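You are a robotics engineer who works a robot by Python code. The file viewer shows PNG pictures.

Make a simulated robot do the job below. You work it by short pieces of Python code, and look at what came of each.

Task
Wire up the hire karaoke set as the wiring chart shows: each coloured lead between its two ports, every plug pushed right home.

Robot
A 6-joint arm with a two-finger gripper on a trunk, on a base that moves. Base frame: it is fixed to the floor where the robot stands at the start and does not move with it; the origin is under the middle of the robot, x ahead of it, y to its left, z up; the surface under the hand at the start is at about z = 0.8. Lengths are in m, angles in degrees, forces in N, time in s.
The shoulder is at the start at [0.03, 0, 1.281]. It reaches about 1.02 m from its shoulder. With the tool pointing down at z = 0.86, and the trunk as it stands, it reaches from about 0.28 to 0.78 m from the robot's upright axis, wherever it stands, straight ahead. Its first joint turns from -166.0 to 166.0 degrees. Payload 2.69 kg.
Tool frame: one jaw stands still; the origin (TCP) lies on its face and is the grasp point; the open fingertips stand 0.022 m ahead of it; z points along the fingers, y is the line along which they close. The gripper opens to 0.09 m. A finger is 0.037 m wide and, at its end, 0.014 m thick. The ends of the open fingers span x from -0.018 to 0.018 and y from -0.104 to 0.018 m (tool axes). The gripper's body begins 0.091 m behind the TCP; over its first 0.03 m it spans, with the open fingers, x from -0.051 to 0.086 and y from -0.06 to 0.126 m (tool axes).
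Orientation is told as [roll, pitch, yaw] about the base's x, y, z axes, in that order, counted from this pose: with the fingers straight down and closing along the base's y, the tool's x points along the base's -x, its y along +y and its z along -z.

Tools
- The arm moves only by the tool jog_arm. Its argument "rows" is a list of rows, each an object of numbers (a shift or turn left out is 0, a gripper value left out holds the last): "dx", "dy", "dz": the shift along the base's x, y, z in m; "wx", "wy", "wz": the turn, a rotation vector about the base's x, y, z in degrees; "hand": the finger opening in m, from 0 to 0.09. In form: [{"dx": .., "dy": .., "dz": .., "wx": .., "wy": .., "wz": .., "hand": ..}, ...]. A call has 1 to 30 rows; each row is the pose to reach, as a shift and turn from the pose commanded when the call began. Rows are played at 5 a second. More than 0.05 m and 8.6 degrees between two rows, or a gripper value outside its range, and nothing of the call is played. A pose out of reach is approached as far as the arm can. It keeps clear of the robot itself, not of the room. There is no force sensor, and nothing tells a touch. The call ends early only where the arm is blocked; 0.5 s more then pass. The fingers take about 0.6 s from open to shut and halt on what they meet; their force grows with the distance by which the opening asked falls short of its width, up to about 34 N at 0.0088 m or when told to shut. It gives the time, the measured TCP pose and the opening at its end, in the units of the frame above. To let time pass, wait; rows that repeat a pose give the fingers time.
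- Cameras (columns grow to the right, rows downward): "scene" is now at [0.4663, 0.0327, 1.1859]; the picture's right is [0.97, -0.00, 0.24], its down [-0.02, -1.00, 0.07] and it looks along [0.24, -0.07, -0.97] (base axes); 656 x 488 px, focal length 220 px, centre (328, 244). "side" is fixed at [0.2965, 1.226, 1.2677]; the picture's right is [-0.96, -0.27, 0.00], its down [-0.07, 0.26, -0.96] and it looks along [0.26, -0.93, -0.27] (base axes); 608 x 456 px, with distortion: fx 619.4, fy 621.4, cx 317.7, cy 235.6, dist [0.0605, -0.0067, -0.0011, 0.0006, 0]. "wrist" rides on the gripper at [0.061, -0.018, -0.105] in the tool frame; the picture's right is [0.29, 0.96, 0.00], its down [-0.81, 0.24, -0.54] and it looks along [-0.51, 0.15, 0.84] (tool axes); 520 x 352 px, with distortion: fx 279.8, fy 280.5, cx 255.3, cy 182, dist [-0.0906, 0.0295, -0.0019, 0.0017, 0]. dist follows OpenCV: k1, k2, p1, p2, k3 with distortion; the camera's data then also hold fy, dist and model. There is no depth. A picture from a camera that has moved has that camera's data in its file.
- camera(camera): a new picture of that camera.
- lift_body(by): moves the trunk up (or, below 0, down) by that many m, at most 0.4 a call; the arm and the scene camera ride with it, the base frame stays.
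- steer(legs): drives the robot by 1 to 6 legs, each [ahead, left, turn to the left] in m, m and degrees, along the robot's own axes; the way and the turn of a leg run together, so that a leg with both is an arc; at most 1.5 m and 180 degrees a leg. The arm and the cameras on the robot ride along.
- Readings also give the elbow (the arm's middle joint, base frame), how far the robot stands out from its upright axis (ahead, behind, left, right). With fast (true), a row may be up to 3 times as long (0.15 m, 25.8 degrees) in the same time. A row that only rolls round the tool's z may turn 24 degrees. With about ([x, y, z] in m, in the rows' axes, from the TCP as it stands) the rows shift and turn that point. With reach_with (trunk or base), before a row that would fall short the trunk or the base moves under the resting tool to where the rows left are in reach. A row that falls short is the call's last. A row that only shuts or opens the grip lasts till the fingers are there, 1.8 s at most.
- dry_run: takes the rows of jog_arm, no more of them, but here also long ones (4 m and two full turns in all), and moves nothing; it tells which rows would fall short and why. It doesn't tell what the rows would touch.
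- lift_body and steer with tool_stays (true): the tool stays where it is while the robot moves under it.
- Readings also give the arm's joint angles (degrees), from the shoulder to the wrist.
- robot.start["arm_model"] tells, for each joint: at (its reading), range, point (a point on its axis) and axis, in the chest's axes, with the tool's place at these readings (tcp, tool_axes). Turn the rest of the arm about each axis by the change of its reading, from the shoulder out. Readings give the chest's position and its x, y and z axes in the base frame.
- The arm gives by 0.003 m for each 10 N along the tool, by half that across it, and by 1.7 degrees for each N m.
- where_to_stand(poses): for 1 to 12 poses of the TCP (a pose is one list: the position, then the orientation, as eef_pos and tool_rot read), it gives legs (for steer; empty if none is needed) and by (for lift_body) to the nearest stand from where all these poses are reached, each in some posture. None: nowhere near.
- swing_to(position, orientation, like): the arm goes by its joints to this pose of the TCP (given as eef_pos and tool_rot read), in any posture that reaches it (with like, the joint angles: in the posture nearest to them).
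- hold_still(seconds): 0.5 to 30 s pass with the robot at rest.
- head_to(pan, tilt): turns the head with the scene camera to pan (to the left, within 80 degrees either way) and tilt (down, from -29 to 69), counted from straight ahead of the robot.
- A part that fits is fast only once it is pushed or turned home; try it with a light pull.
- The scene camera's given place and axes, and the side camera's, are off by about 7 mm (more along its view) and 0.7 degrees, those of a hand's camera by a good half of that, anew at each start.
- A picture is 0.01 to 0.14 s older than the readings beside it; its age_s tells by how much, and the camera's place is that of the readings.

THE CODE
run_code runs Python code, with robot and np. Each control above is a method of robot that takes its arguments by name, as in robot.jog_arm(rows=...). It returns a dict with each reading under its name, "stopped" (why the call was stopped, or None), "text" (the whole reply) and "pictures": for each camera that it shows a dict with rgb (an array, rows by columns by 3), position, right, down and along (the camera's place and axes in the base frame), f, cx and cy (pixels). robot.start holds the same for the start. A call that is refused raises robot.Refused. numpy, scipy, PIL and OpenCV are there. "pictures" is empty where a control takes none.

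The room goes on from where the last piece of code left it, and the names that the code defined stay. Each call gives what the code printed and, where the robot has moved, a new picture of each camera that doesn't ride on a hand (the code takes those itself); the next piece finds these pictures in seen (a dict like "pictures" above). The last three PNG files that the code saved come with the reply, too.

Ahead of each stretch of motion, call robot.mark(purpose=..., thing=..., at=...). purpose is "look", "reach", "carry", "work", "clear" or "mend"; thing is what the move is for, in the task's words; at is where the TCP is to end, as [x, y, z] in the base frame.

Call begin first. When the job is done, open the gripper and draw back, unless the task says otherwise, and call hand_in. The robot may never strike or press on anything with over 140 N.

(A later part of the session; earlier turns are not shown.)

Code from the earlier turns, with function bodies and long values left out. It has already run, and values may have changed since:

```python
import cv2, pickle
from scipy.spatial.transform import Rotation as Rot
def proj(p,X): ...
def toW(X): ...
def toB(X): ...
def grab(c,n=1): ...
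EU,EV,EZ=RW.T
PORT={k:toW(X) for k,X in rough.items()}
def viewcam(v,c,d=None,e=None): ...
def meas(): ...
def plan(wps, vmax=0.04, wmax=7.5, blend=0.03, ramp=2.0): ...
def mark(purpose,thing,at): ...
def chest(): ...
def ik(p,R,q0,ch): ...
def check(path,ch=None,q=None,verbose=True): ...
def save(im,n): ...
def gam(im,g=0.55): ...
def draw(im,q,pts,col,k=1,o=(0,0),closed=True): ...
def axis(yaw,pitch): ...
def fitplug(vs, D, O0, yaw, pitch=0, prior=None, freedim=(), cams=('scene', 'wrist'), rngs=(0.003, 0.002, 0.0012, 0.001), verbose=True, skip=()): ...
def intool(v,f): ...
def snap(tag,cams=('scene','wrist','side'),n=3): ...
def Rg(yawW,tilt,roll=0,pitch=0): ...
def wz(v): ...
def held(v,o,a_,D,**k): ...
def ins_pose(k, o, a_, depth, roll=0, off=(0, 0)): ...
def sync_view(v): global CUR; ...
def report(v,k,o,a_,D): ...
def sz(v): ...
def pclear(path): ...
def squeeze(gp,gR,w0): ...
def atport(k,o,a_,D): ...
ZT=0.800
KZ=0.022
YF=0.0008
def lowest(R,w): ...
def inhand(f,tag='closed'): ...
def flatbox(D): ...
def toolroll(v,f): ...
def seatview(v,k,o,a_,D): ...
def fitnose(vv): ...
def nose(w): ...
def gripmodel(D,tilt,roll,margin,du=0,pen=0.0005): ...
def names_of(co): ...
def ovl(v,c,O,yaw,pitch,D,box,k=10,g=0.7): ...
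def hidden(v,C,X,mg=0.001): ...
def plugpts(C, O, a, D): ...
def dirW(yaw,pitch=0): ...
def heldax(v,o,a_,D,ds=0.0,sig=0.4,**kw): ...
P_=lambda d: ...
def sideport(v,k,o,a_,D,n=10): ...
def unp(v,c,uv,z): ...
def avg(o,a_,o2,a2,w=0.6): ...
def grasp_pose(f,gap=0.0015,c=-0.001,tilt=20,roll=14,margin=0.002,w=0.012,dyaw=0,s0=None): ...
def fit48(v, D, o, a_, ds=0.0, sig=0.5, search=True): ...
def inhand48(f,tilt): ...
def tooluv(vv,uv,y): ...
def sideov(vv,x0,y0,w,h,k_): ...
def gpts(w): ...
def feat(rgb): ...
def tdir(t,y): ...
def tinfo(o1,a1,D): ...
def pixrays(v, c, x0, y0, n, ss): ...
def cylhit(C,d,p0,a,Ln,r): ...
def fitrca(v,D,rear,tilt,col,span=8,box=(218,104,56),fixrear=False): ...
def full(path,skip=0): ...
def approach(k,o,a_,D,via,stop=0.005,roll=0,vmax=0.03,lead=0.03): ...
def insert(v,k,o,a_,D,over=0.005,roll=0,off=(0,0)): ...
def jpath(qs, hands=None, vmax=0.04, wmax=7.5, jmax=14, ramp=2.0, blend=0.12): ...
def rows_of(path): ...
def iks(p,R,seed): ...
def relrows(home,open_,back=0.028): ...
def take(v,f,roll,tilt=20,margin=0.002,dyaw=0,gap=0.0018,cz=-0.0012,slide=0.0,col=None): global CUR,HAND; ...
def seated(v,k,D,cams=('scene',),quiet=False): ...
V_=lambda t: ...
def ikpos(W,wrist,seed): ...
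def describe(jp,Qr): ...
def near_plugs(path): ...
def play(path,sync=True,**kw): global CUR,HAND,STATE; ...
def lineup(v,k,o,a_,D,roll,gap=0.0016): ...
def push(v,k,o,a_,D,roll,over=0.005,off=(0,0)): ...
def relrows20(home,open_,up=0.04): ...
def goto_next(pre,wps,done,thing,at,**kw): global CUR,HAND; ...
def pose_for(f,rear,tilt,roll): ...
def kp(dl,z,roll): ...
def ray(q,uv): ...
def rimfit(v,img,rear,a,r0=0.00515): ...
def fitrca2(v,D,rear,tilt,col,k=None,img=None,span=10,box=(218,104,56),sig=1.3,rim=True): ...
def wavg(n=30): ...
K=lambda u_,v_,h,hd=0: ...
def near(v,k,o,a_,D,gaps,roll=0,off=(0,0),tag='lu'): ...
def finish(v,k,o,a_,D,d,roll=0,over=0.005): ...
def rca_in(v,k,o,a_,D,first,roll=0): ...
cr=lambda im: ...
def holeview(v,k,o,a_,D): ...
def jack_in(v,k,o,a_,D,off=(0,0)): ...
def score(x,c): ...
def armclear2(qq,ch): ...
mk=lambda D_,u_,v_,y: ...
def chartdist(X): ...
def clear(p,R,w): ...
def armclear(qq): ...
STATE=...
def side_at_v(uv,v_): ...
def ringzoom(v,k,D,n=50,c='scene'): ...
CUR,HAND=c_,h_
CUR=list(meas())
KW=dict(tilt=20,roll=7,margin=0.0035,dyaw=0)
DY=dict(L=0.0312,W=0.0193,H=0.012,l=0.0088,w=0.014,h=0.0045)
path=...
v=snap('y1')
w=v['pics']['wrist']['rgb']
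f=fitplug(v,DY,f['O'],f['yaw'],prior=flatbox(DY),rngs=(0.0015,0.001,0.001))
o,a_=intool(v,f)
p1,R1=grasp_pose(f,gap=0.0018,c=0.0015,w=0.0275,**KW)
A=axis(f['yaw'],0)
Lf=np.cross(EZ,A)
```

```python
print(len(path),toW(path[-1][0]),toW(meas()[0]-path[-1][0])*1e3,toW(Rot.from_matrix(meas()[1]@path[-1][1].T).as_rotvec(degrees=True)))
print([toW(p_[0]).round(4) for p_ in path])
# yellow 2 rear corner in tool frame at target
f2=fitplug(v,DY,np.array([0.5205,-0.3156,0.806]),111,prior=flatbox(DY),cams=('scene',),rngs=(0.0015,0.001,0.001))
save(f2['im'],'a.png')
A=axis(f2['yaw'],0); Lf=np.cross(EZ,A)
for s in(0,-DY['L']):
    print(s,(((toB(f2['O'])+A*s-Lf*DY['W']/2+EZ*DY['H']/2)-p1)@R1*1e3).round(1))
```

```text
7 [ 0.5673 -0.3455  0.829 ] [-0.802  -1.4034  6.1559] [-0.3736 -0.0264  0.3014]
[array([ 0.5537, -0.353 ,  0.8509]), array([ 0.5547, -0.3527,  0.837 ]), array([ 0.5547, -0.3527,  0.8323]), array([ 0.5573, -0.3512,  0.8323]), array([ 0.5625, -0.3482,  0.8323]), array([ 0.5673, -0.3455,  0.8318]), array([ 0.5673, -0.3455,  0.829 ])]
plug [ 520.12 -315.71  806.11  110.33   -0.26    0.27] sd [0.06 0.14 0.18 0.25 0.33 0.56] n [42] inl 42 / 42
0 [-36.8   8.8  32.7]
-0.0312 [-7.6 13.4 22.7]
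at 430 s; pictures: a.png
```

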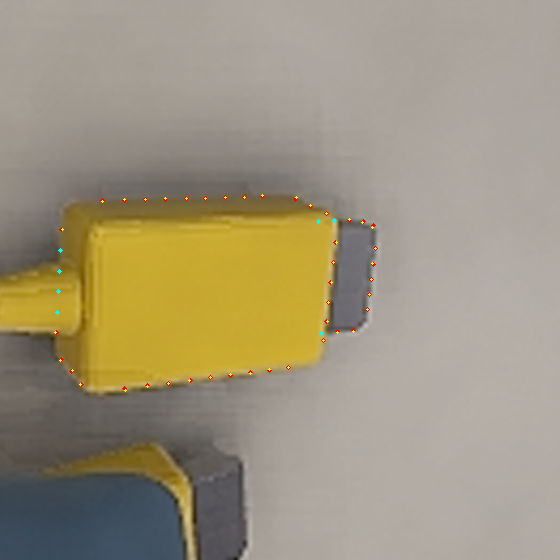

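```python
CUR=[path[-1][0].copy(),path[-1][1].copy()]
p1,R1=grasp_pose(f,gap=0.0015,c=0.0015,w=0.0275,**KW)
up=CUR[0].copy(); up[2]=0.8368; pm=p1.copy(); pm[2]=0.8368
path=[(up,CUR[1],HAND),((up+pm)/2+EZ*0.0003,R1,HAND),(pm,R1,HAND),((pm+p1)/2,R1,HAND),(p1,R1,HAND)]
print(check(path)[0]); pclear(path)
mark('mend','yellow plug',p1)
play(path)
v=snap('y1b')
f=fitplug(v,DY,f['O'],f['yaw'],prior=flatbox(DY),rngs=(0.002,0.001,0.001))
save(f['im'],'a.png')
A=axis(f['yaw'],0); Lf=np.cross(EZ,A)
for s in(0,-DY['L']):
  for l in(1,-1):
    print(s,l,(((toB(f['O'])+A*s+Lf*l*DY['W']/2+EZ*DY['H']/2)-v['pos'])@v['R']*1e3).round(1))
```

```text
OK rows 5 err 0.0000 min [  53.   72.   55.    4.   71. -151.] max [  53.   73.   57.    4.   72. -151.] step [0. 1. 1. 0. 1. 0.]
True
  clear of panel, chart (mm) [81 62] at rows [0 4] of 5
t 431.8 W [ 0.562  -0.3481  0.8293] err mm [ 0.9 -1.   0.3] deg [-0.  -0.3  0.1] width 0.0275 j [53.8, 72.1, 0.0, 58.5, 4.3, 69.7, -151.7]
plug [ 556.87 -317.7   805.47  117.21   -0.64   -1.35] sd [0.07 0.11 0.11 0.24 0.3  0.47] n [11, 39] inl 43 / 50
0 1 [-20.9  -2.8  26.7]
0 -1 [-21.2 -22.   24.4]
-0.0312 1 [ 8.4 -1.9 16.2]
-0.0312 -1 [  8.2 -21.1  13.9]
at 432 s; pictures: scene, side, a.png
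```

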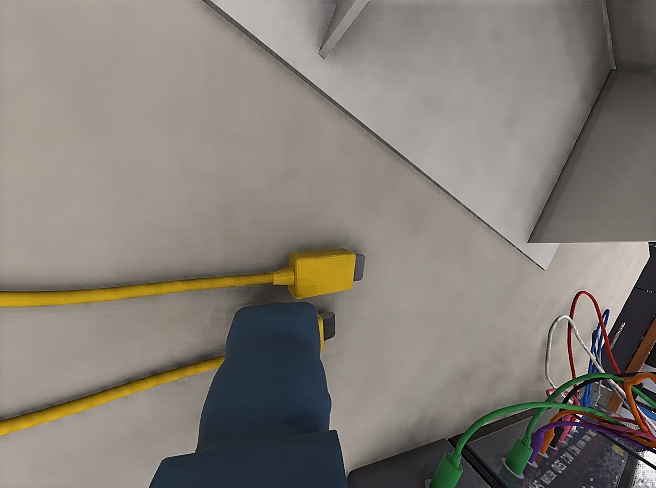

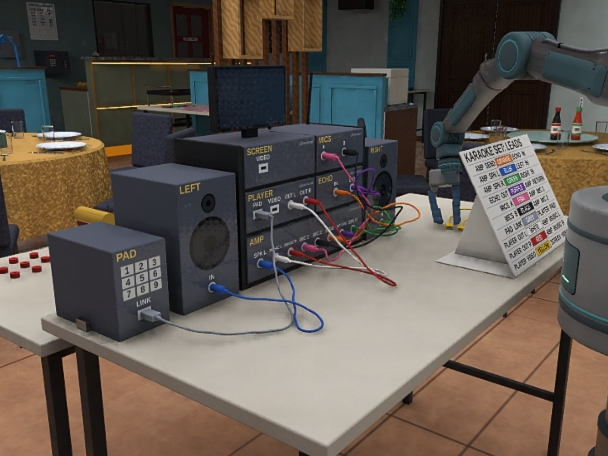

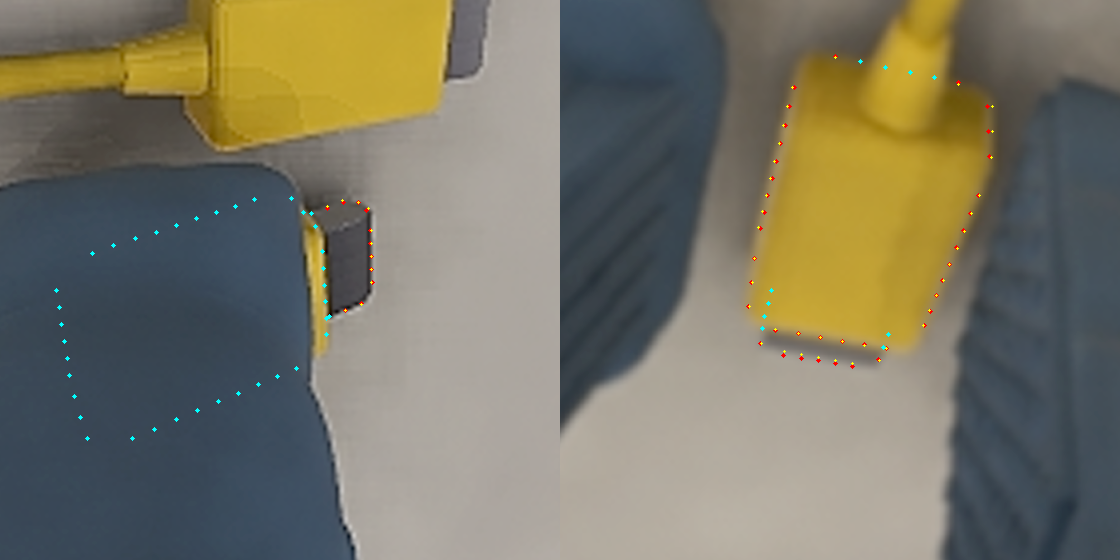

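```python
sync_view(v)
wd=DY['W']; wf=wd-0.0015; w0=wd+0.0015
p2,R2=grasp_pose(f,gap=0.0005,c=-0.0012,w=wf,**KW)
print(toW(p2-CUR[0])*1e3, Rot.from_matrix(R2@CUR[1].T).as_rotvec(degrees=True))
mark('reach','yellow plug',p2)
play([((CUR[0]+p2)/2,R2,w0),(p2,R2,w0)]+squeeze(p2,R2,w0)[1:],sync=False)
v,f1,o,a_=inhand(f)
print(toolroll(v,f1))
```

```text
[ 0.8525  2.2003 -4.7736] [ 0.1078  0.2749 -1.6199]
t 433.5 W [ 0.5636 -0.3454  0.8256] err mm [1.2 0.1 0.7] deg [-0.2  0.3  0.1] width 0.018 j [53.6, 72.8, 0.0, 57.7, 4.5, 70.1, -149.9]
plug [ 558.15 -316.76  806.05  114.21   -0.97   -2.08] sd [0.1  0.13 0.14 0.32 0.39 0.89] n [11, 27] inl 29 / 38
 in tool [-19.3 -11.   26.8] tilt 20.6 yaw -3.2 tip [-27.6 -11.5  29.8] rear [ 9.8 -9.3 15.8]
9.401389857027466
at 434 s; pictures: scene, side, a.png
```

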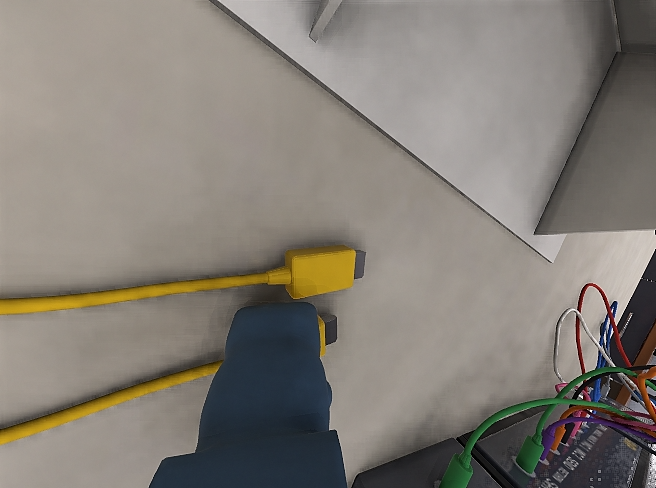

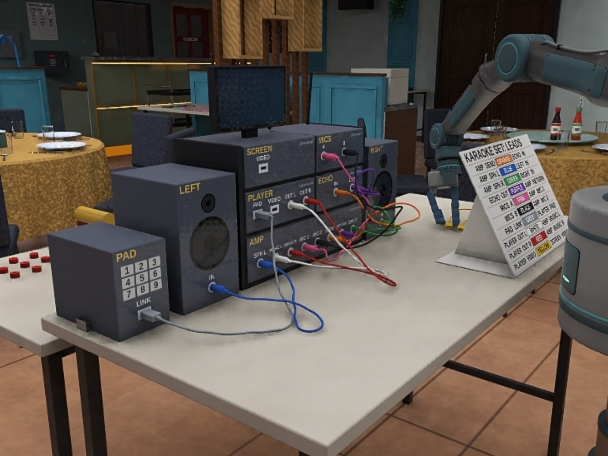

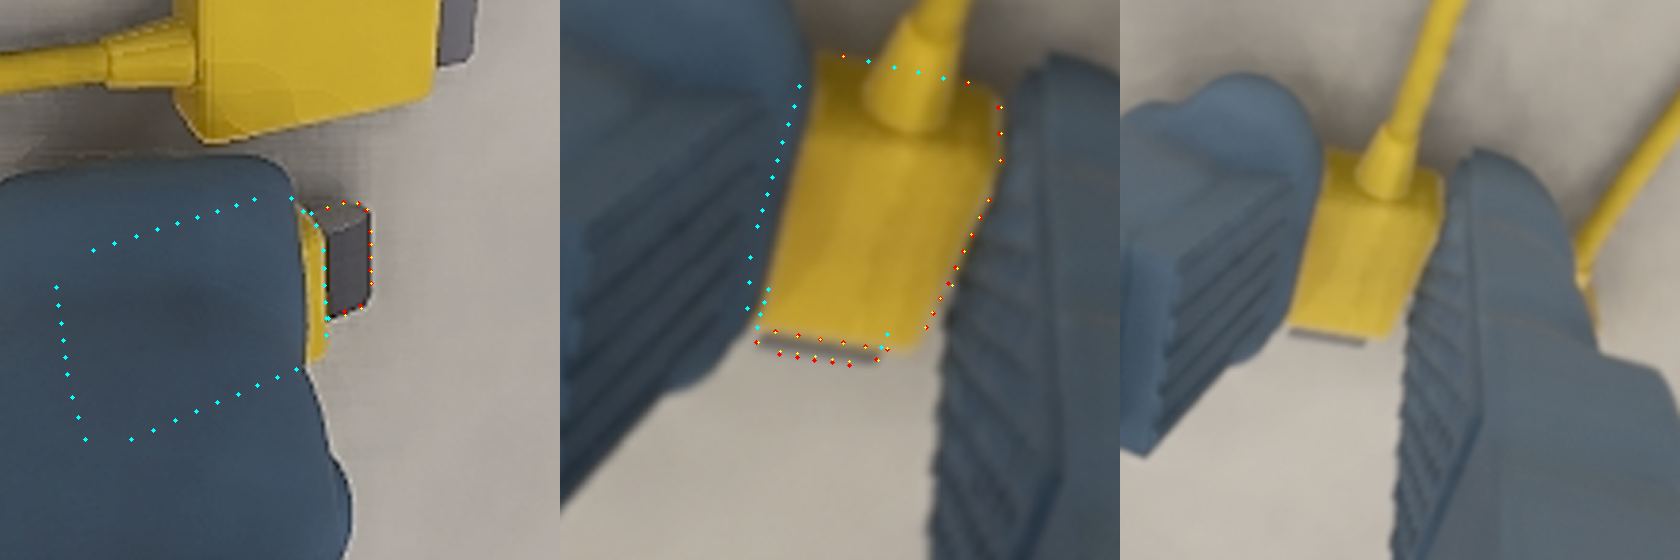

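```python
CUR=list(meas())
```

```text
at 434 s; pictures: none, as the robot has not moved
```

```python
ROLLY=8.5
p0=toW(CUR[0])
W1=[(toB([p0[0],p0[1],0.87]),CUR[1]),(toB([0.56,-0.36,1.25]),Rg(95,20,7)),(toB([0.55,-0.32,1.62]),Rg(55,20,7))]
W2=[(toB([0.51,-0.1,1.63]),Rg(20,20,7)),(toB([0.495,0.07,1.60]),Rg(0,20,7)),(toB([0.42,0.2,1.44]),Rg(0,20,7)),(toB([0.42,0.25,1.335]),Rg(0,20,7)),(toB([0.43,0.37,1.22]),Rg(0,20,7)),(toB([0.465,0.385,1.11]),Rg(0,20,7))]
path=plan(W1,vmax=0.04); print(full(path,2),len(path))
pa,ok=approach('PVID',o,a_,DY,W1+W2,roll=ROLLY,vmax=0.04); print(ok,len(pa)); near_plugs(pa[-20:])
ok,Q=check(pa); print(Q[::6].round())
```

```text
BAD rows 22 err 0.1370 min [  53.   34.   19.    4.   70. -150.] max [ 58.  73.  61.  19. 132. -81.] step [ 0.  4. 10.  2.  7.  7.]
  clear of panel, chart (mm) [96 37] at rows [0 1] of 20
  arm clear of chart, cabinets [ 70 123] at [0 1]
False 22
BAD rows 57 err 0.1336 min [ -26.   -4.   17.  -17.   20. -150.] max [ 58.  73. 102.  23. 132.  61.] step [ 6.  5. 12.  4.  8. 11.]
  clear of panel, chart (mm) [18 37] at rows [55  3] of 57
  arm clear of chart, cabinets [ 70 104] at [ 0 56]
False 57
  plugs {'OUTL': 34, 'PPAD': 21}
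BAD rows 57 err 0.1336 min [ -26.   -4.   17.  -17.   20. -150.] max [ 58.  73. 102.  23. 132.  61.] step [ 6.  5. 12.  4.  8. 11.]
[[  54.   73.   58.    4.   70. -150.]
 [  55.   56.   61.    7.   84. -142.]
 [  57.   49.   37.   12.  111. -125.]
 [  58.   42.   17.   19.  130.  -93.]
 [  49.   30.   17.   23.  127.  -47.]
 [  16.   13.   40.    6.  107.    6.]
 [ -10.   -4.   87.   -5.   76.   33.]
 [ -24.   10.  101.  -12.   51.   53.]
 [ -19.   31.  101.  -16.   28.   54.]
 [  -7.   46.   91.   -5.   21.   31.]]
at 434 s; pictures: none, as the robot has not moved
```

```python
ch=chest()
for P_ in ([0.55,-0.32,1.62],[0.52,-0.30,1.60],[0.52,-0.1,1.63],[0.495,0.07,1.60]):
    for hd in (60,30,0):
        out=[]
        for t_ in (20,35,50,65):
            q,e=ik(toB(P_),Rg(hd,t_,7),np.array([40,30,40,10,90,-60.]),ch); out.append('t%d e%.3f j3 %d j5 %d'%(t_,e,q[2],q[4]))
        print(P_,hd,out)
```

```text
[0.55, -0.32, 1.62] 60 ['t20 e0.127 j3 20 j5 126', 't35 e0.122 j3 20 j5 125', 't50 e0.096 j3 21 j5 123', 't65 e0.070 j3 8 j5 122']
[0.55, -0.32, 1.62] 30 ['t20 e0.102 j3 20 j5 120', 't35 e0.070 j3 20 j5 115', 't50 e0.025 j3 9 j5 110', 't65 e0.000 j3 40 j5 93']
[0.55, -0.32, 1.62] 0 ['t20 e0.075 j3 20 j5 114', 't35 e0.024 j3 7 j5 109', 't50 e0.000 j3 45 j5 80', 't65 e0.000 j3 68 j5 60']
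[0.52, -0.3, 1.6] 60 ['t20 e0.090 j3 20 j5 129', 't35 e0.072 j3 1 j5 134', 't50 e0.061 j3 7 j5 130', 't65 e0.021 j3 5 j5 122']
[0.52, -0.3, 1.6] 30 ['t20 e0.054 j3 21 j5 119', 't35 e0.029 j3 4 j5 122', 't50 e0.000 j3 35 j5 102', 't65 e0.000 j3 58 j5 90']
[0.52, -0.3, 1.6] 0 ['t20 e0.036 j3 4 j5 123', 't35 e0.000 j3 34 j5 98', 't50 e0.000 j3 61 j5 75', 't65 e0.000 j3 78 j5 58']
[0.52, -0.1, 1.63] 60 ['t20 e0.061 j3 3 j5 138', 't35 e0.031 j3 6 j5 130', 't50 e0.000 j3 31 j5 114', 't65 e0.000 j3 55 j5 103']
[0.52, -0.1, 1.63] 30 ['t20 e0.033 j3 5 j5 130', 't35 e0.000 j3 34 j5 106', 't50 e0.000 j3 59 j5 87', 't65 e0.000 j3 76 j5 73']
[0.52, -0.1, 1.63] 0 ['t20 e0.013 j3 7 j5 124', 't35 e0.000 j3 48 j5 90', 't50 e0.000 j3 70 j5 66', 't65 e0.000 j3 86 j5 44']
[0.495, 0.07, 1.6] 60 ['t20 e0.004 j3 20 j5 125', 't35 e0.000 j3 46 j5 105', 't50 e0.000 j3 65 j5 91', 't65 e0.000 j3 80 j5 82']
[0.495, 0.07, 1.6] 30 ['t20 e0.000 j3 36 j5 111', 't35 e0.000 j3 60 j5 87', 't50 e0.000 j3 77 j5 67', 't65 e0.000 j3 92 j5 50']
[0.495, 0.07, 1.6] 0 ['t20 e0.000 j3 42 j5 104', 't35 e0.000 j3 63 j5 81', 't50 e0.000 j3 80 j5 59', 't65 e0.000 j3 94 j5 40']
at 434 s; pictures: none, as the robot has not moved
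```

```python
W1=[(toB([p0[0],p0[1],0.87]),CUR[1]),(toB([0.575,-0.35,1.20]),Rg(80,25,7)),(toB([0.57,-0.335,1.48]),Rg(28,45,7)),(toB([0.555,-0.30,1.62]),Rg(5,56,7))]
path=plan(W1,vmax=0.036,blend=0.03); ok=full(path,2); print(ok,len(path))
if ok:
    mark('carry','yellow lead',W1[-1][0]); play(path+[path[-1]])
    v=snap('ytop'); print(STATE['width'])
    save(np.hstack([sz(v),wz(v)]),'a.png')
    save(cv2.resize(gam(v['pics']['side']['rgb'][0:300,300:608],0.7),None,fx=3,fy=3,interpolation=cv2.INTER_CUBIC),'b.png')
    save(cv2.resize(gam(v['pics']['wrist']['rgb'],0.75),None,fx=2,fy=2,interpolation=cv2.INTER_CUBIC),'c.png')
```

```text
OK rows 25 err 0.0000 min [  53.   12.   50.    4.   70. -150.] max [ 66.  73.  60.  45. 100. -40.] step [1. 4. 3. 4. 4. 7.]
  clear of panel, chart (mm) [96 28] at rows [0 2] of 23
  arm clear of chart, cabinets [ 70 123] at [0 1]
True 25
t 439.8 W [ 0.5532 -0.2983  1.6182] err mm [-1.8  1.7 -1.8] deg [ 0.1 -0.1 -0.4] width 0.018 j [63.4, 11.6, 0.0, 55.8, 42.3, 74.1, -39.7]
0.018
at 440 s; pictures: scene, side, a.png, b.png, c.png
```

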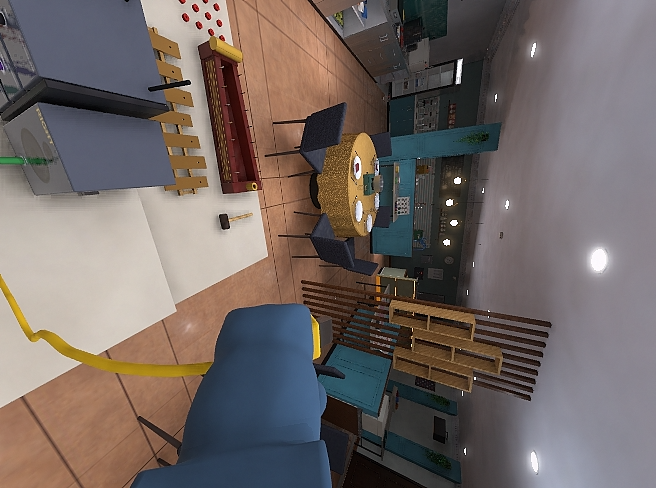

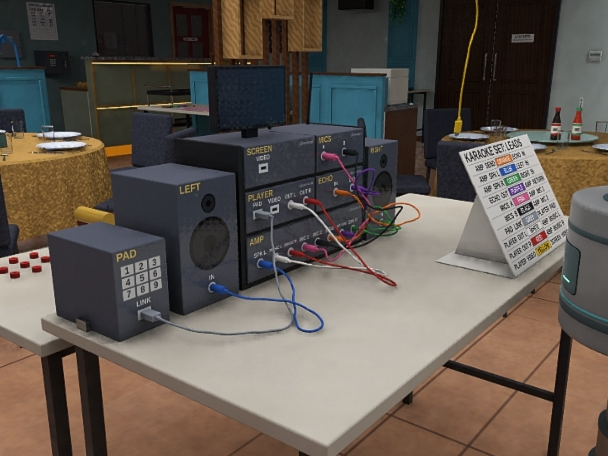

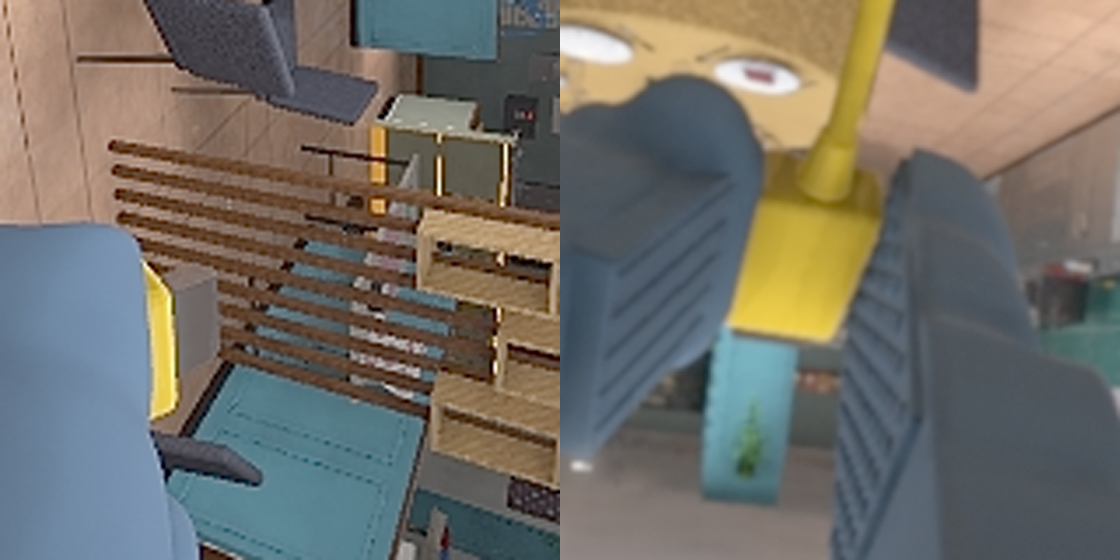

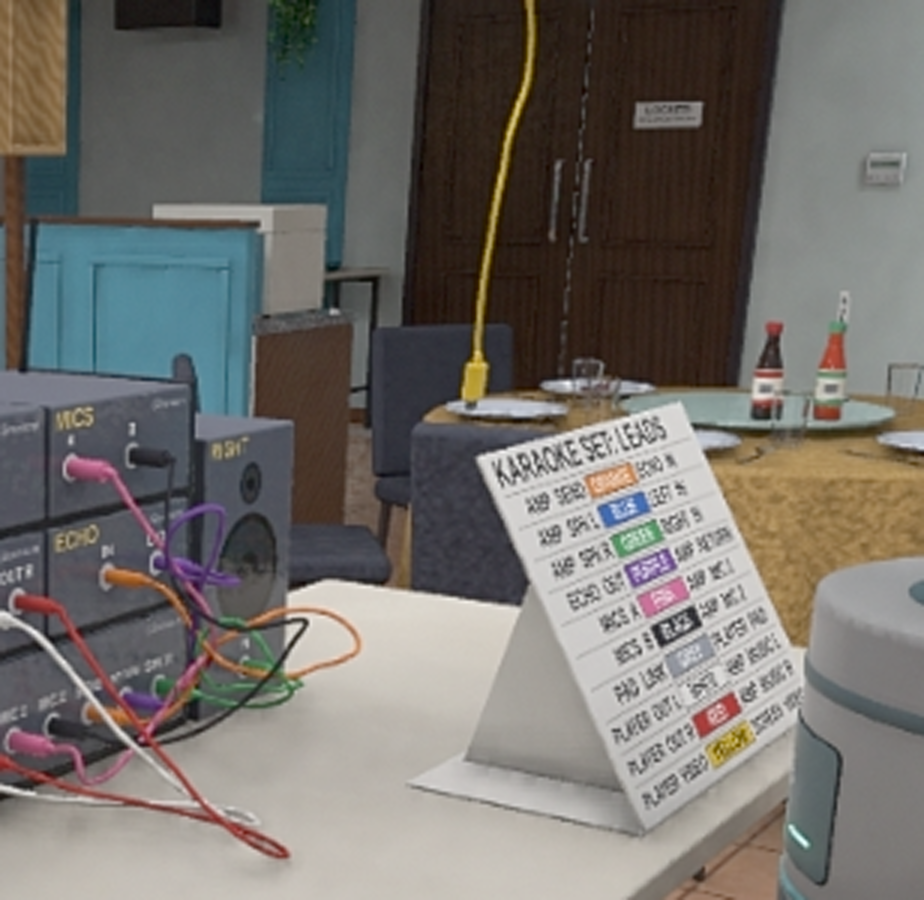

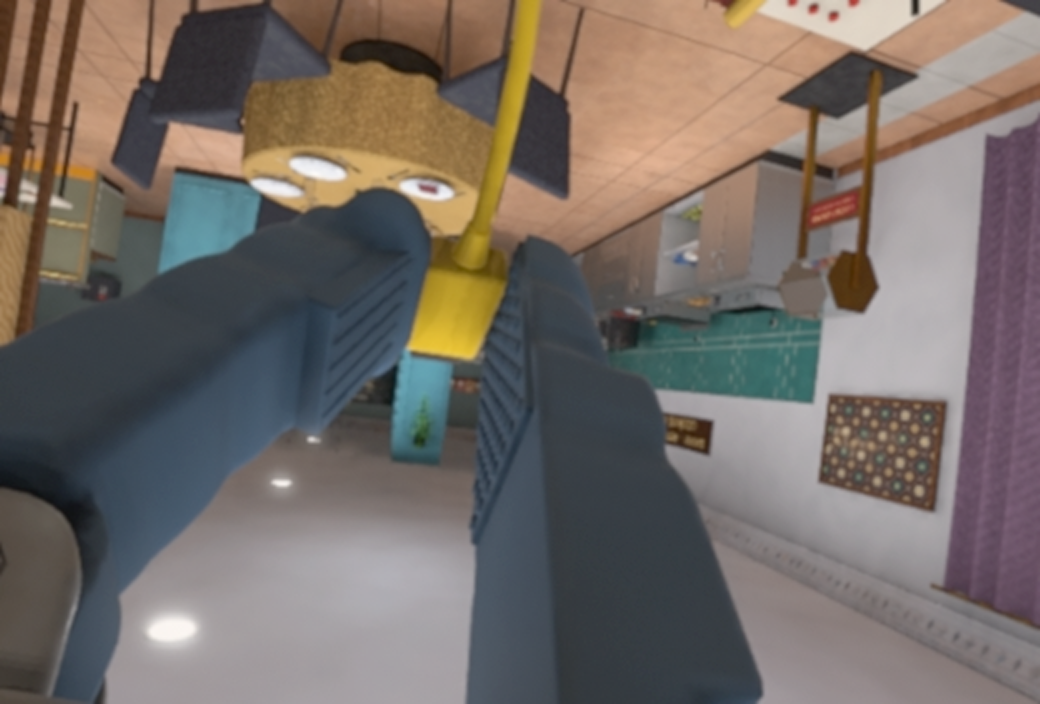

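```python
qq=viewcam(v,'side')
def ray(q,uv):
    P0=unp(q,np.array([uv],float),0.0) if False else None
from scipy.optimize import least_squares as lsq
for vv in(-0.36,-0.30,-0.24):
    s=lsq(lambda x:proj(qq,toB([x[0],vv,x[1]]))[0]-[457,136],[0.5,1.05]); s2=lsq(lambda x:proj(qq,toB([x[0],vv,x[1]]))[0]-[476,15],[0.5,1.35]); print(vv,s.x,s2.x)
f1,o2,a2=held(v,o,a_,DY,rngs=(0.0015,0.001,0.001)); save(f1['im'],'a.png'); print(toolroll(v,f1))
W2=[(toB([0.525,-0.05,1.62]),Rg(0,50,7)),(toB([0.48,0.22,1.58]),Rg(0,45,7)),(toB([0.45,0.47,1.46]),Rg(0,40,7)),(toB([0.445,0.51,1.385]),Rg(0,38,7))]
W3=[(toB([0.45,0.49,1.33]),Rg(0,35,7)),(toB([0.47,0.42,1.24]),Rg(0,30,7)),(toB([0.545,0.33,1.08]),Rg(0,22,7))]
pa,ok=approach('PVID',o,a_,DY,W2+W3,roll=ROLLY,vmax=0.036); print(ok,len(pa)); near_plugs(pa[-20:])
ok,Q=check(pa); print(Q[::4].round())
for P_,h_ in(((0.36,0.5),120),((0.36,0.5),150),((0.33,0.56),135),((0.36,0.5),90),((0.36,0.5),45)):
    print(P_,h_,[np.round(x,3) for x in ik(toB([*P_,0.826]),Rg(h_,20,7),np.array([-40,60,70,0,60,-60.]),chest())])
```

```text
-0.36 [0.571  1.0562] [0.5432 1.3676]
-0.3 [0.5432 1.064 ] [0.5164 1.3639]
-0.24 [0.5154 1.0719] [0.4897 1.3602]
plug [ 587.87 -306.48 1618.7    -2.18   34.66    1.2 ] sd [0.12 0.09 0.07 0.34 0.55 0.95] n [16, 28] inl 32 / 44
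 in tool [-19.4 -10.3  26.6] tilt 20.9 yaw -1.6 tip [-27.6 -10.6  29.7] rear [ 9.7 -9.5 15.4]
8.513348514710488
OK rows 45 err 0.0000 min [-39.  -8.  56. -32.  20. -40.] max [ 63.  46. 100.  42.  74.  71.] step [6. 4. 6. 6. 5. 7.]
  clear of panel, chart (mm) [ 18 233] at rows [43 39] of 45
  arm clear of chart, cabinets [271 104] at [40 44]
True 45
  plugs {'OUTL': 34, 'PPAD': 21}
OK rows 45 err 0.0000 min [-39.  -8.  56. -32.  20. -40.] max [ 63.  46. 100.  42.  74.  71.] step [6. 4. 6. 6. 5. 7.]
[[ 63.  12.  56.  42.  74. -40.]
 [ 51.   1.  68.  32.  67. -29.]
 [ 28.  -6.  73.  10.  63.  -3.]
 [  3.  -7.  77. -10.  64.  22.]
 [-18.  -0.  72. -24.  69.  43.]
 [-30.  10.  69. -30.  71.  57.]
 [-38.  23.  60. -32.  72.  66.]
 [-36.  23.  78. -30.  58.  71.]
 [-26.  22.  95. -25.  41.  66.]
 [-16.  31. 100. -17.  29.  52.]
 [ -7.  44.  94.  -6.  20.  33.]
 [ -6.  46.  90.  -4.  22.  30.]]
(0.36, 0.5) 120 [array([-27.398,  63.089,  82.064,  34.201,  39.83 , -96.875]), np.float64(0.0)]
(0.36, 0.5) 150 [array([ -28.331,   67.787,   70.495,   22.961,   54.425, -113.976]), np.float64(0.0)]
(0.33, 0.56) 135 [array([-32.858,  68.81 ,  68.057,  27.689,  50.019, -98.161]), np.float64(0.0)]
(0.36, 0.5) 90 [array([-28.588,  59.292,  92.017,  47.323,  24.52 , -80.989]), np.float64(0.0)]
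(0.36, 0.5) 45 [array([-34.193,  56.612,  99.56 ,  41.668,   3.932, -28.702]), np.float64(0.0)]
at 440 s; pictures: a.png
```

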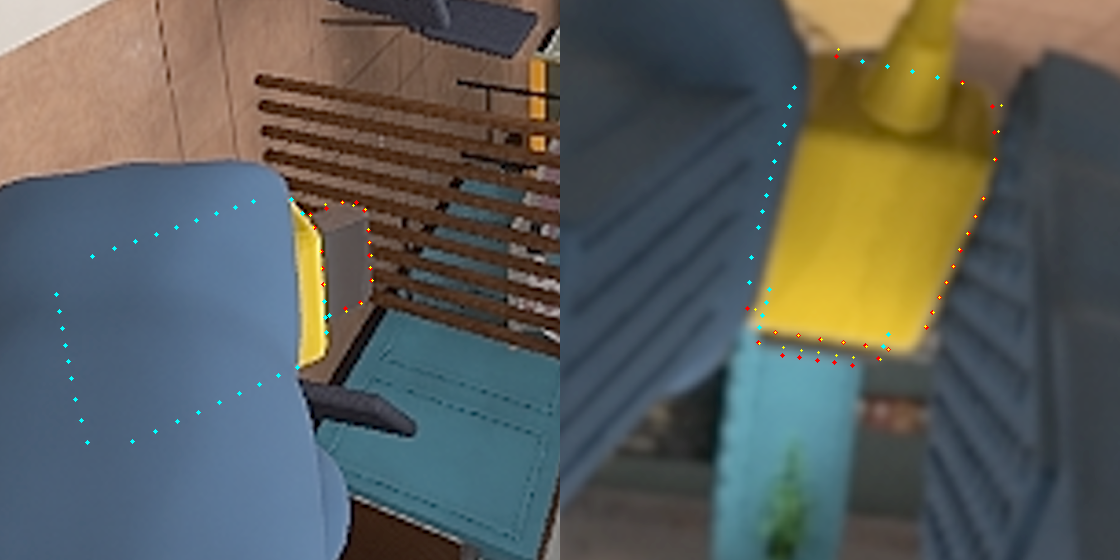

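```python
o,a_=avg(o,a_,o2,a2)
W2=[(toB([0.505,-0.17,1.635]),Rg(2,53,7)),(toB([0.48,0.03,1.63]),Rg(0,50,7)),(toB([0.43,0.25,1.56]),Rg(0,48,7)),(toB([0.395,0.44,1.45]),Rg(0,45,7)),(toB([0.39,0.50,1.375]),Rg(0,45,7))]
path=plan(W2,vmax=0.033,blend=0.04,ramp=3); ok=full(path); print(ok,len(path))
if ok:
    mark('carry','yellow lead',toB(PORT['PVID']-[0.03,0,-0.02])); play(path+[path[-1]])
    v=snap('ylow'); print(STATE['width'])
    save(cv2.resize(gam(v['pics']['side']['rgb'][156:456,200:508],0.7),None,fx=3,fy=3,interpolation=cv2.INTER_CUBIC),'b.png')
```

```text
OK rows 31 err 0.0000 min [-46. -12.  56. -44.  64. -40.] max [63. 20. 83. 42. 74. 84.] step [6. 4. 3. 6. 1. 7.]
  clear of panel, chart (mm) [267 293] at rows [30 18] of 31
  arm clear of chart, cabinets [542 581] at [ 0 31]
True 31
t 448.4 W [0.3883 0.4993 1.3758] err mm [-1.7 -0.7  0.8] deg [0.  0.4 0.2] width 0.018 j [-46.2, 18.6, 0.0, 78.8, -43.5, 64.3, 84.1]
0.018
at 449 s; pictures: scene, side, b.png
```

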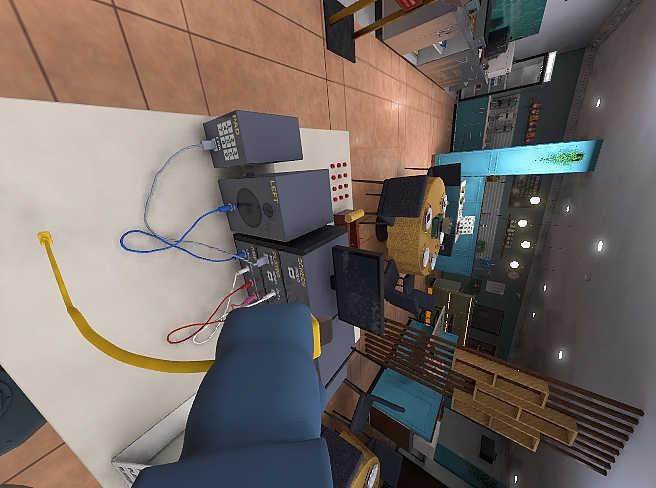

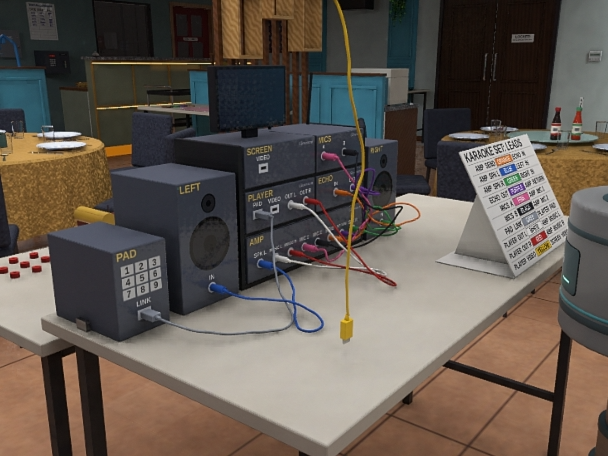

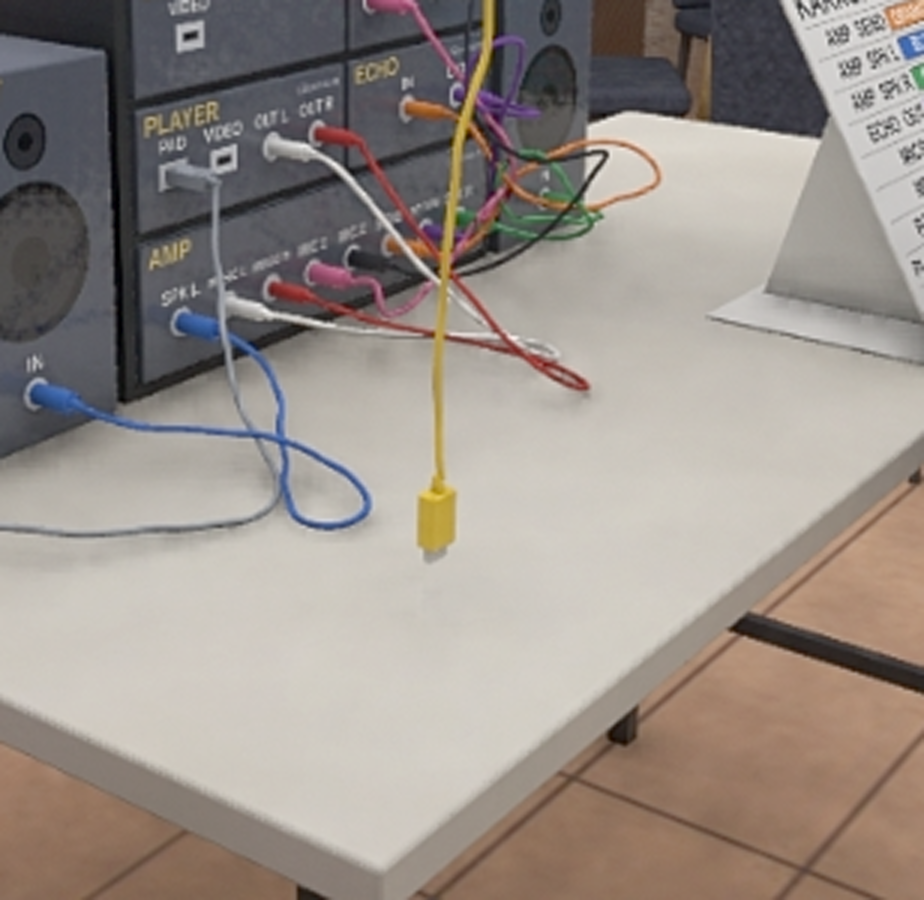

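```python
qs=viewcam(v,'side'); qc=viewcam(v,'scene')
s=lsq(lambda x:np.r_[proj(qs,toB(x))[0]-[345.5,329],proj(qc,toB(x))[0]-[44,237.5]],[0.36,0.52,0.84]); print(s.x,s.fun, toW(qs['position']))
im1=gam(cv2.resize(grab('scene',6)['rgb'][218:258,24:64],(640,640),interpolation=cv2.INTER_CUBIC),0.9); im1=np.ascontiguousarray(im1)
im2=np.ascontiguousarray(gam(cv2.resize(grab('side',6)['rgb'][308:348,326:366],(640,640),interpolation=cv2.INTER_CUBIC),0.9))
for im,q,x0 in((im1,qc,(24,218)),(im2,qs,(326,308))):
    draw(im,q,[toB(s.x),toB(s.x+[0.015,0,0])],(255,0,0),16,x0); draw(im,q,[toB(s.x),toB(s.x+[0,0.015,0])],(0,255,0),16,x0)
save(np.hstack([im1,im2]),'a.png')
```

```text
[0.3429 0.4962 0.8471] [ 0.6164 -0.0523  0.2227 -0.5272] [-0.1773  1.2545  1.2669]
at 450 s; pictures: a.png
```

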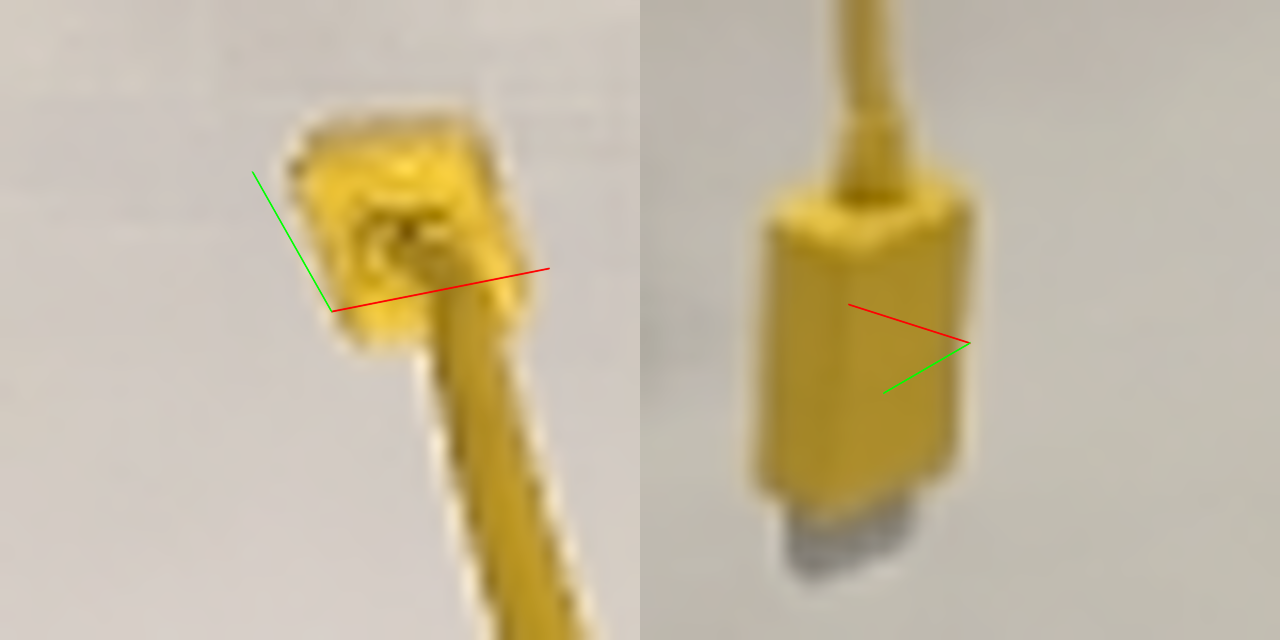

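```python
print(unp(v,'scene',np.array([121,241.]),0.803),unp(v,'scene',np.array([146,215.]),0.803))
W3=[(toB([0.412,0.53,1.366]),Rg(0,45,7)),(toB([0.46,0.53,1.335]),Rg(0,44,7)),(toB([0.515,0.47,1.255]),Rg(0,38,7)),(toB([0.565,0.37,1.115]),Rg(0,27,7.5))]
pa,ok=approach('PVID',o,a_,DY,W3,roll=ROLLY,vmax=0.03,lead=0.035); print(ok,len(pa)); near_plugs(pa[-14:])
if ok:
    play(pa)
    v=atport('PVID',o,a_,DY)
    f1,o2,a2=held(v,o,a_,DY,rngs=(0.0015,0.001,0.001)); save(f1['im'],'a.png'); print(toolroll(v,f1))
    save(cv2.resize(gam(v['pics']['side']['rgb'][156:456,200:508],0.7),None,fx=3,fy=3,interpolation=cv2.INTER_CUBIC),'b.png')
```

```text
[0.4348 0.4517] [0.4926 0.4948]
OK rows 25 err 0.0000 min [-46.  19.  70. -44.  19.  31.] max [-6. 46. 97. -5. 65. 84.] step [2. 3. 4. 4. 3. 6.]
  clear of panel, chart (mm) [ 18 234] at rows [23 19] of 25
  arm clear of chart, cabinets [272 104] at [20 24]
True 25
  plugs {'OUTL': 35, 'PPAD': 21}
t 455.5 W [0.6371 0.2957 0.9748] err mm [ 2.3 -0.2 -0.2] deg [ 0.1 -0.4  0.2] width 0.018 j [-6.5, 45.2, 0.0, 91.1, -5.6, 20.6, 32.2]
  rings []
  tip-port mm u -2.3 v -0.3 z 0.3 | shoulder gap 11.1 | yaw 0.1 pitch 0.4
plug [665.56 289.01 955.87  -0.18   1.49  -1.07] sd [0.14 0.1  0.13 0.35 0.39 0.83] n [12, 27] inl 33 / 39
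 in tool [-19.4 -10.8  26.8] tilt 19.7 yaw -2.7 tip [-27.7 -11.2  29.8] rear [10.  -9.3 16.3]
9.684330528190179
at 455 s; pictures: scene, side, a.png, b.png
```

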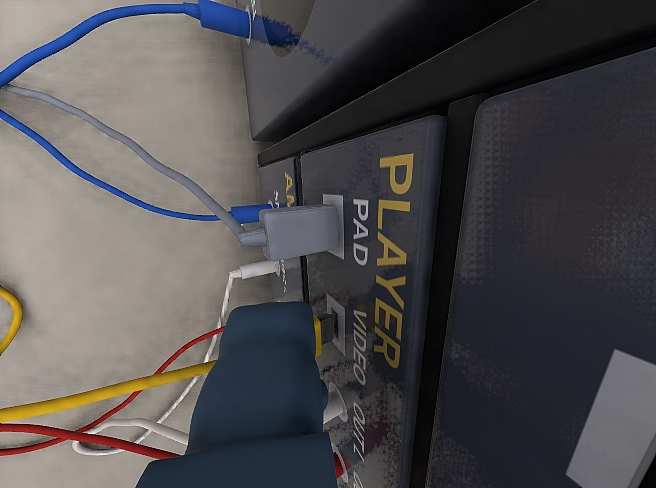

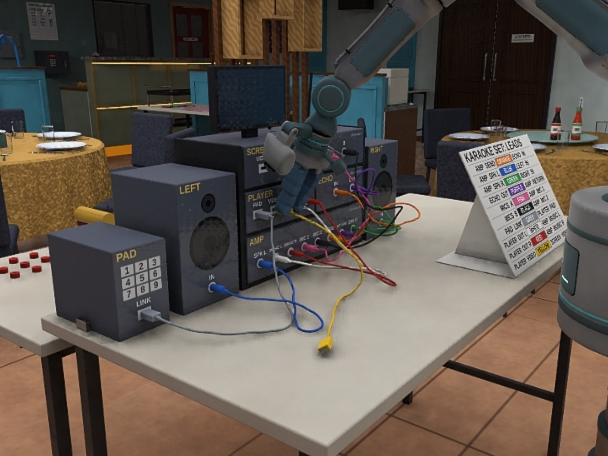

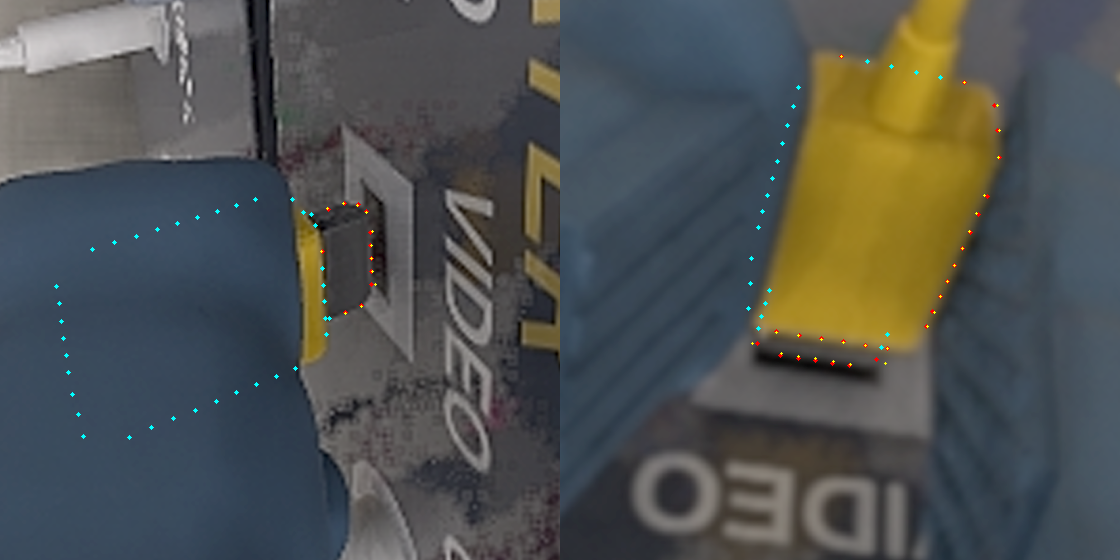

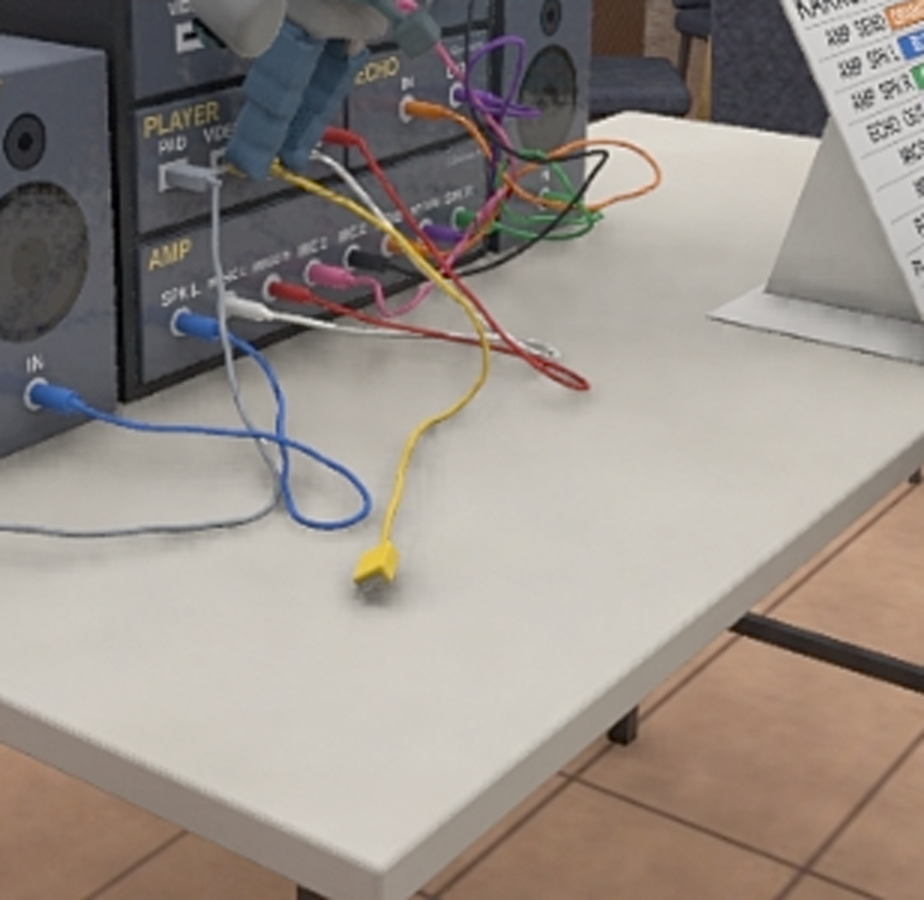

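```python
save(seatview(v,'PVID',o,a_,DY),'a.png'); print(v['e'],v['obs'].keys())
```

```text
[0. 0. 0. 0. 0. 0.] dict_keys([('side', 'SVID')])
at 455 s; pictures: a.png
```

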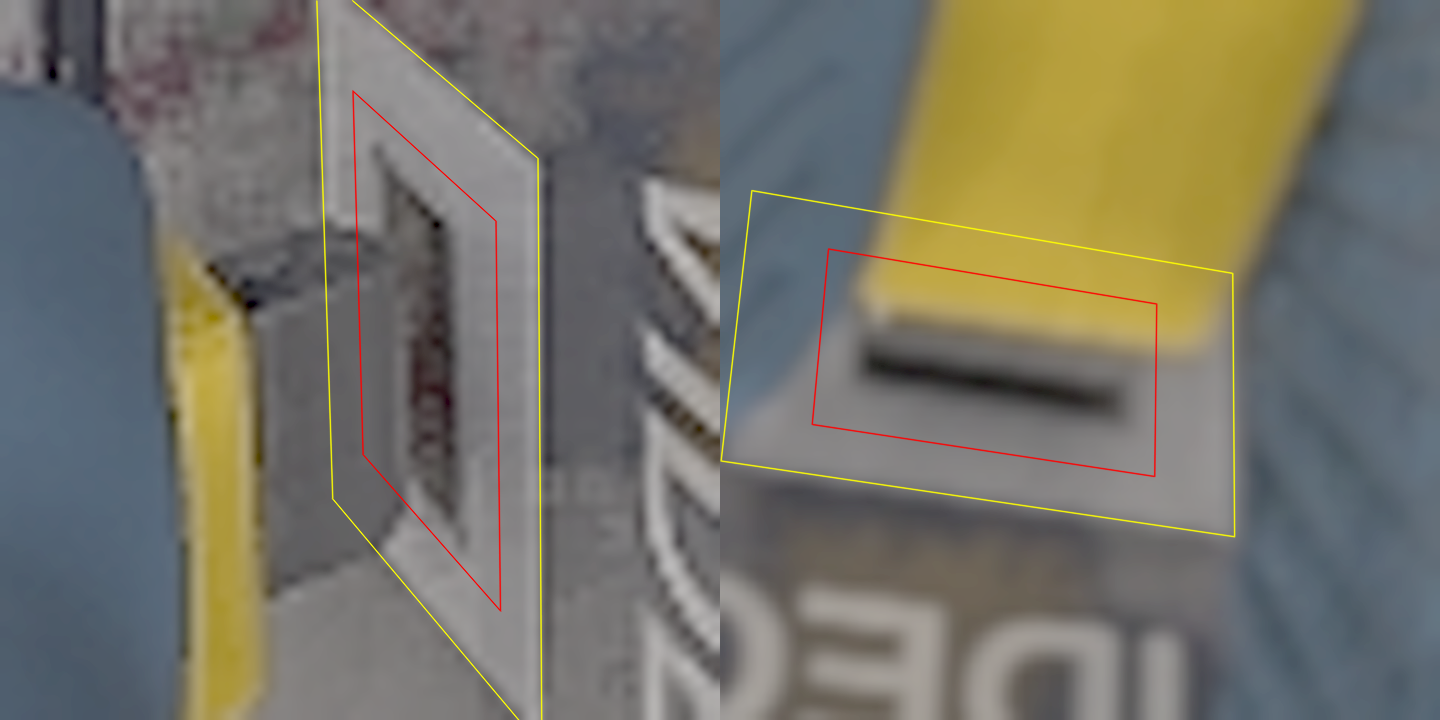

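```python
o,a_=avg(o,a_,o2,a2,0.7); ROLLY=9.2
mark('work','yellow plug into PLAYER VIDEO',ins_pose('PVID',o,a_,0,ROLLY)[0])
v,d=near(v,'PVID',o,a_,DY,[0.0015,0.001],roll=ROLLY,off=(0.0002,0))
f1,o2,a2=held(v,o,a_,DY,rngs=(0.0015,0.001,0.001)); print(toolroll(v,f1)); report(v,'PVID',o2,a2,DY)
save(seatview(v,'PVID',o,a_,DY),'a.png')
```

```text
t 456.2 W [0.6388 0.2969 0.9755] err mm [-0.2  1.1 -0.1] deg [-0.4  0.1 -0. ] width 0.018 j [-6.1, 45.5, 0.0, 89.9, -2.5, 22.5, 28.9]
  tip-port mm u -1.5 v 0.5 z 0.4 | shoulder gap 10.3 | yaw -0.1 pitch -0.2
plug [666.13 289.97 956.28   0.39  -0.07  -0.68] sd [0.13 0.09 0.13 0.32 0.41 0.84] n [12, 27] inl 31 / 39
 in tool [-19.3 -10.7  26.7] tilt 19.9 yaw -2.5 tip [-27.6 -11.   29.7] rear [10.  -9.3 16.1]
9.484515299731102
  tip-port mm u -1.7 v 0.6 z 0.5 | shoulder gap 10.5 | yaw -0.0 pitch -0.1
at 456 s; pictures: scene, side, a.png
```

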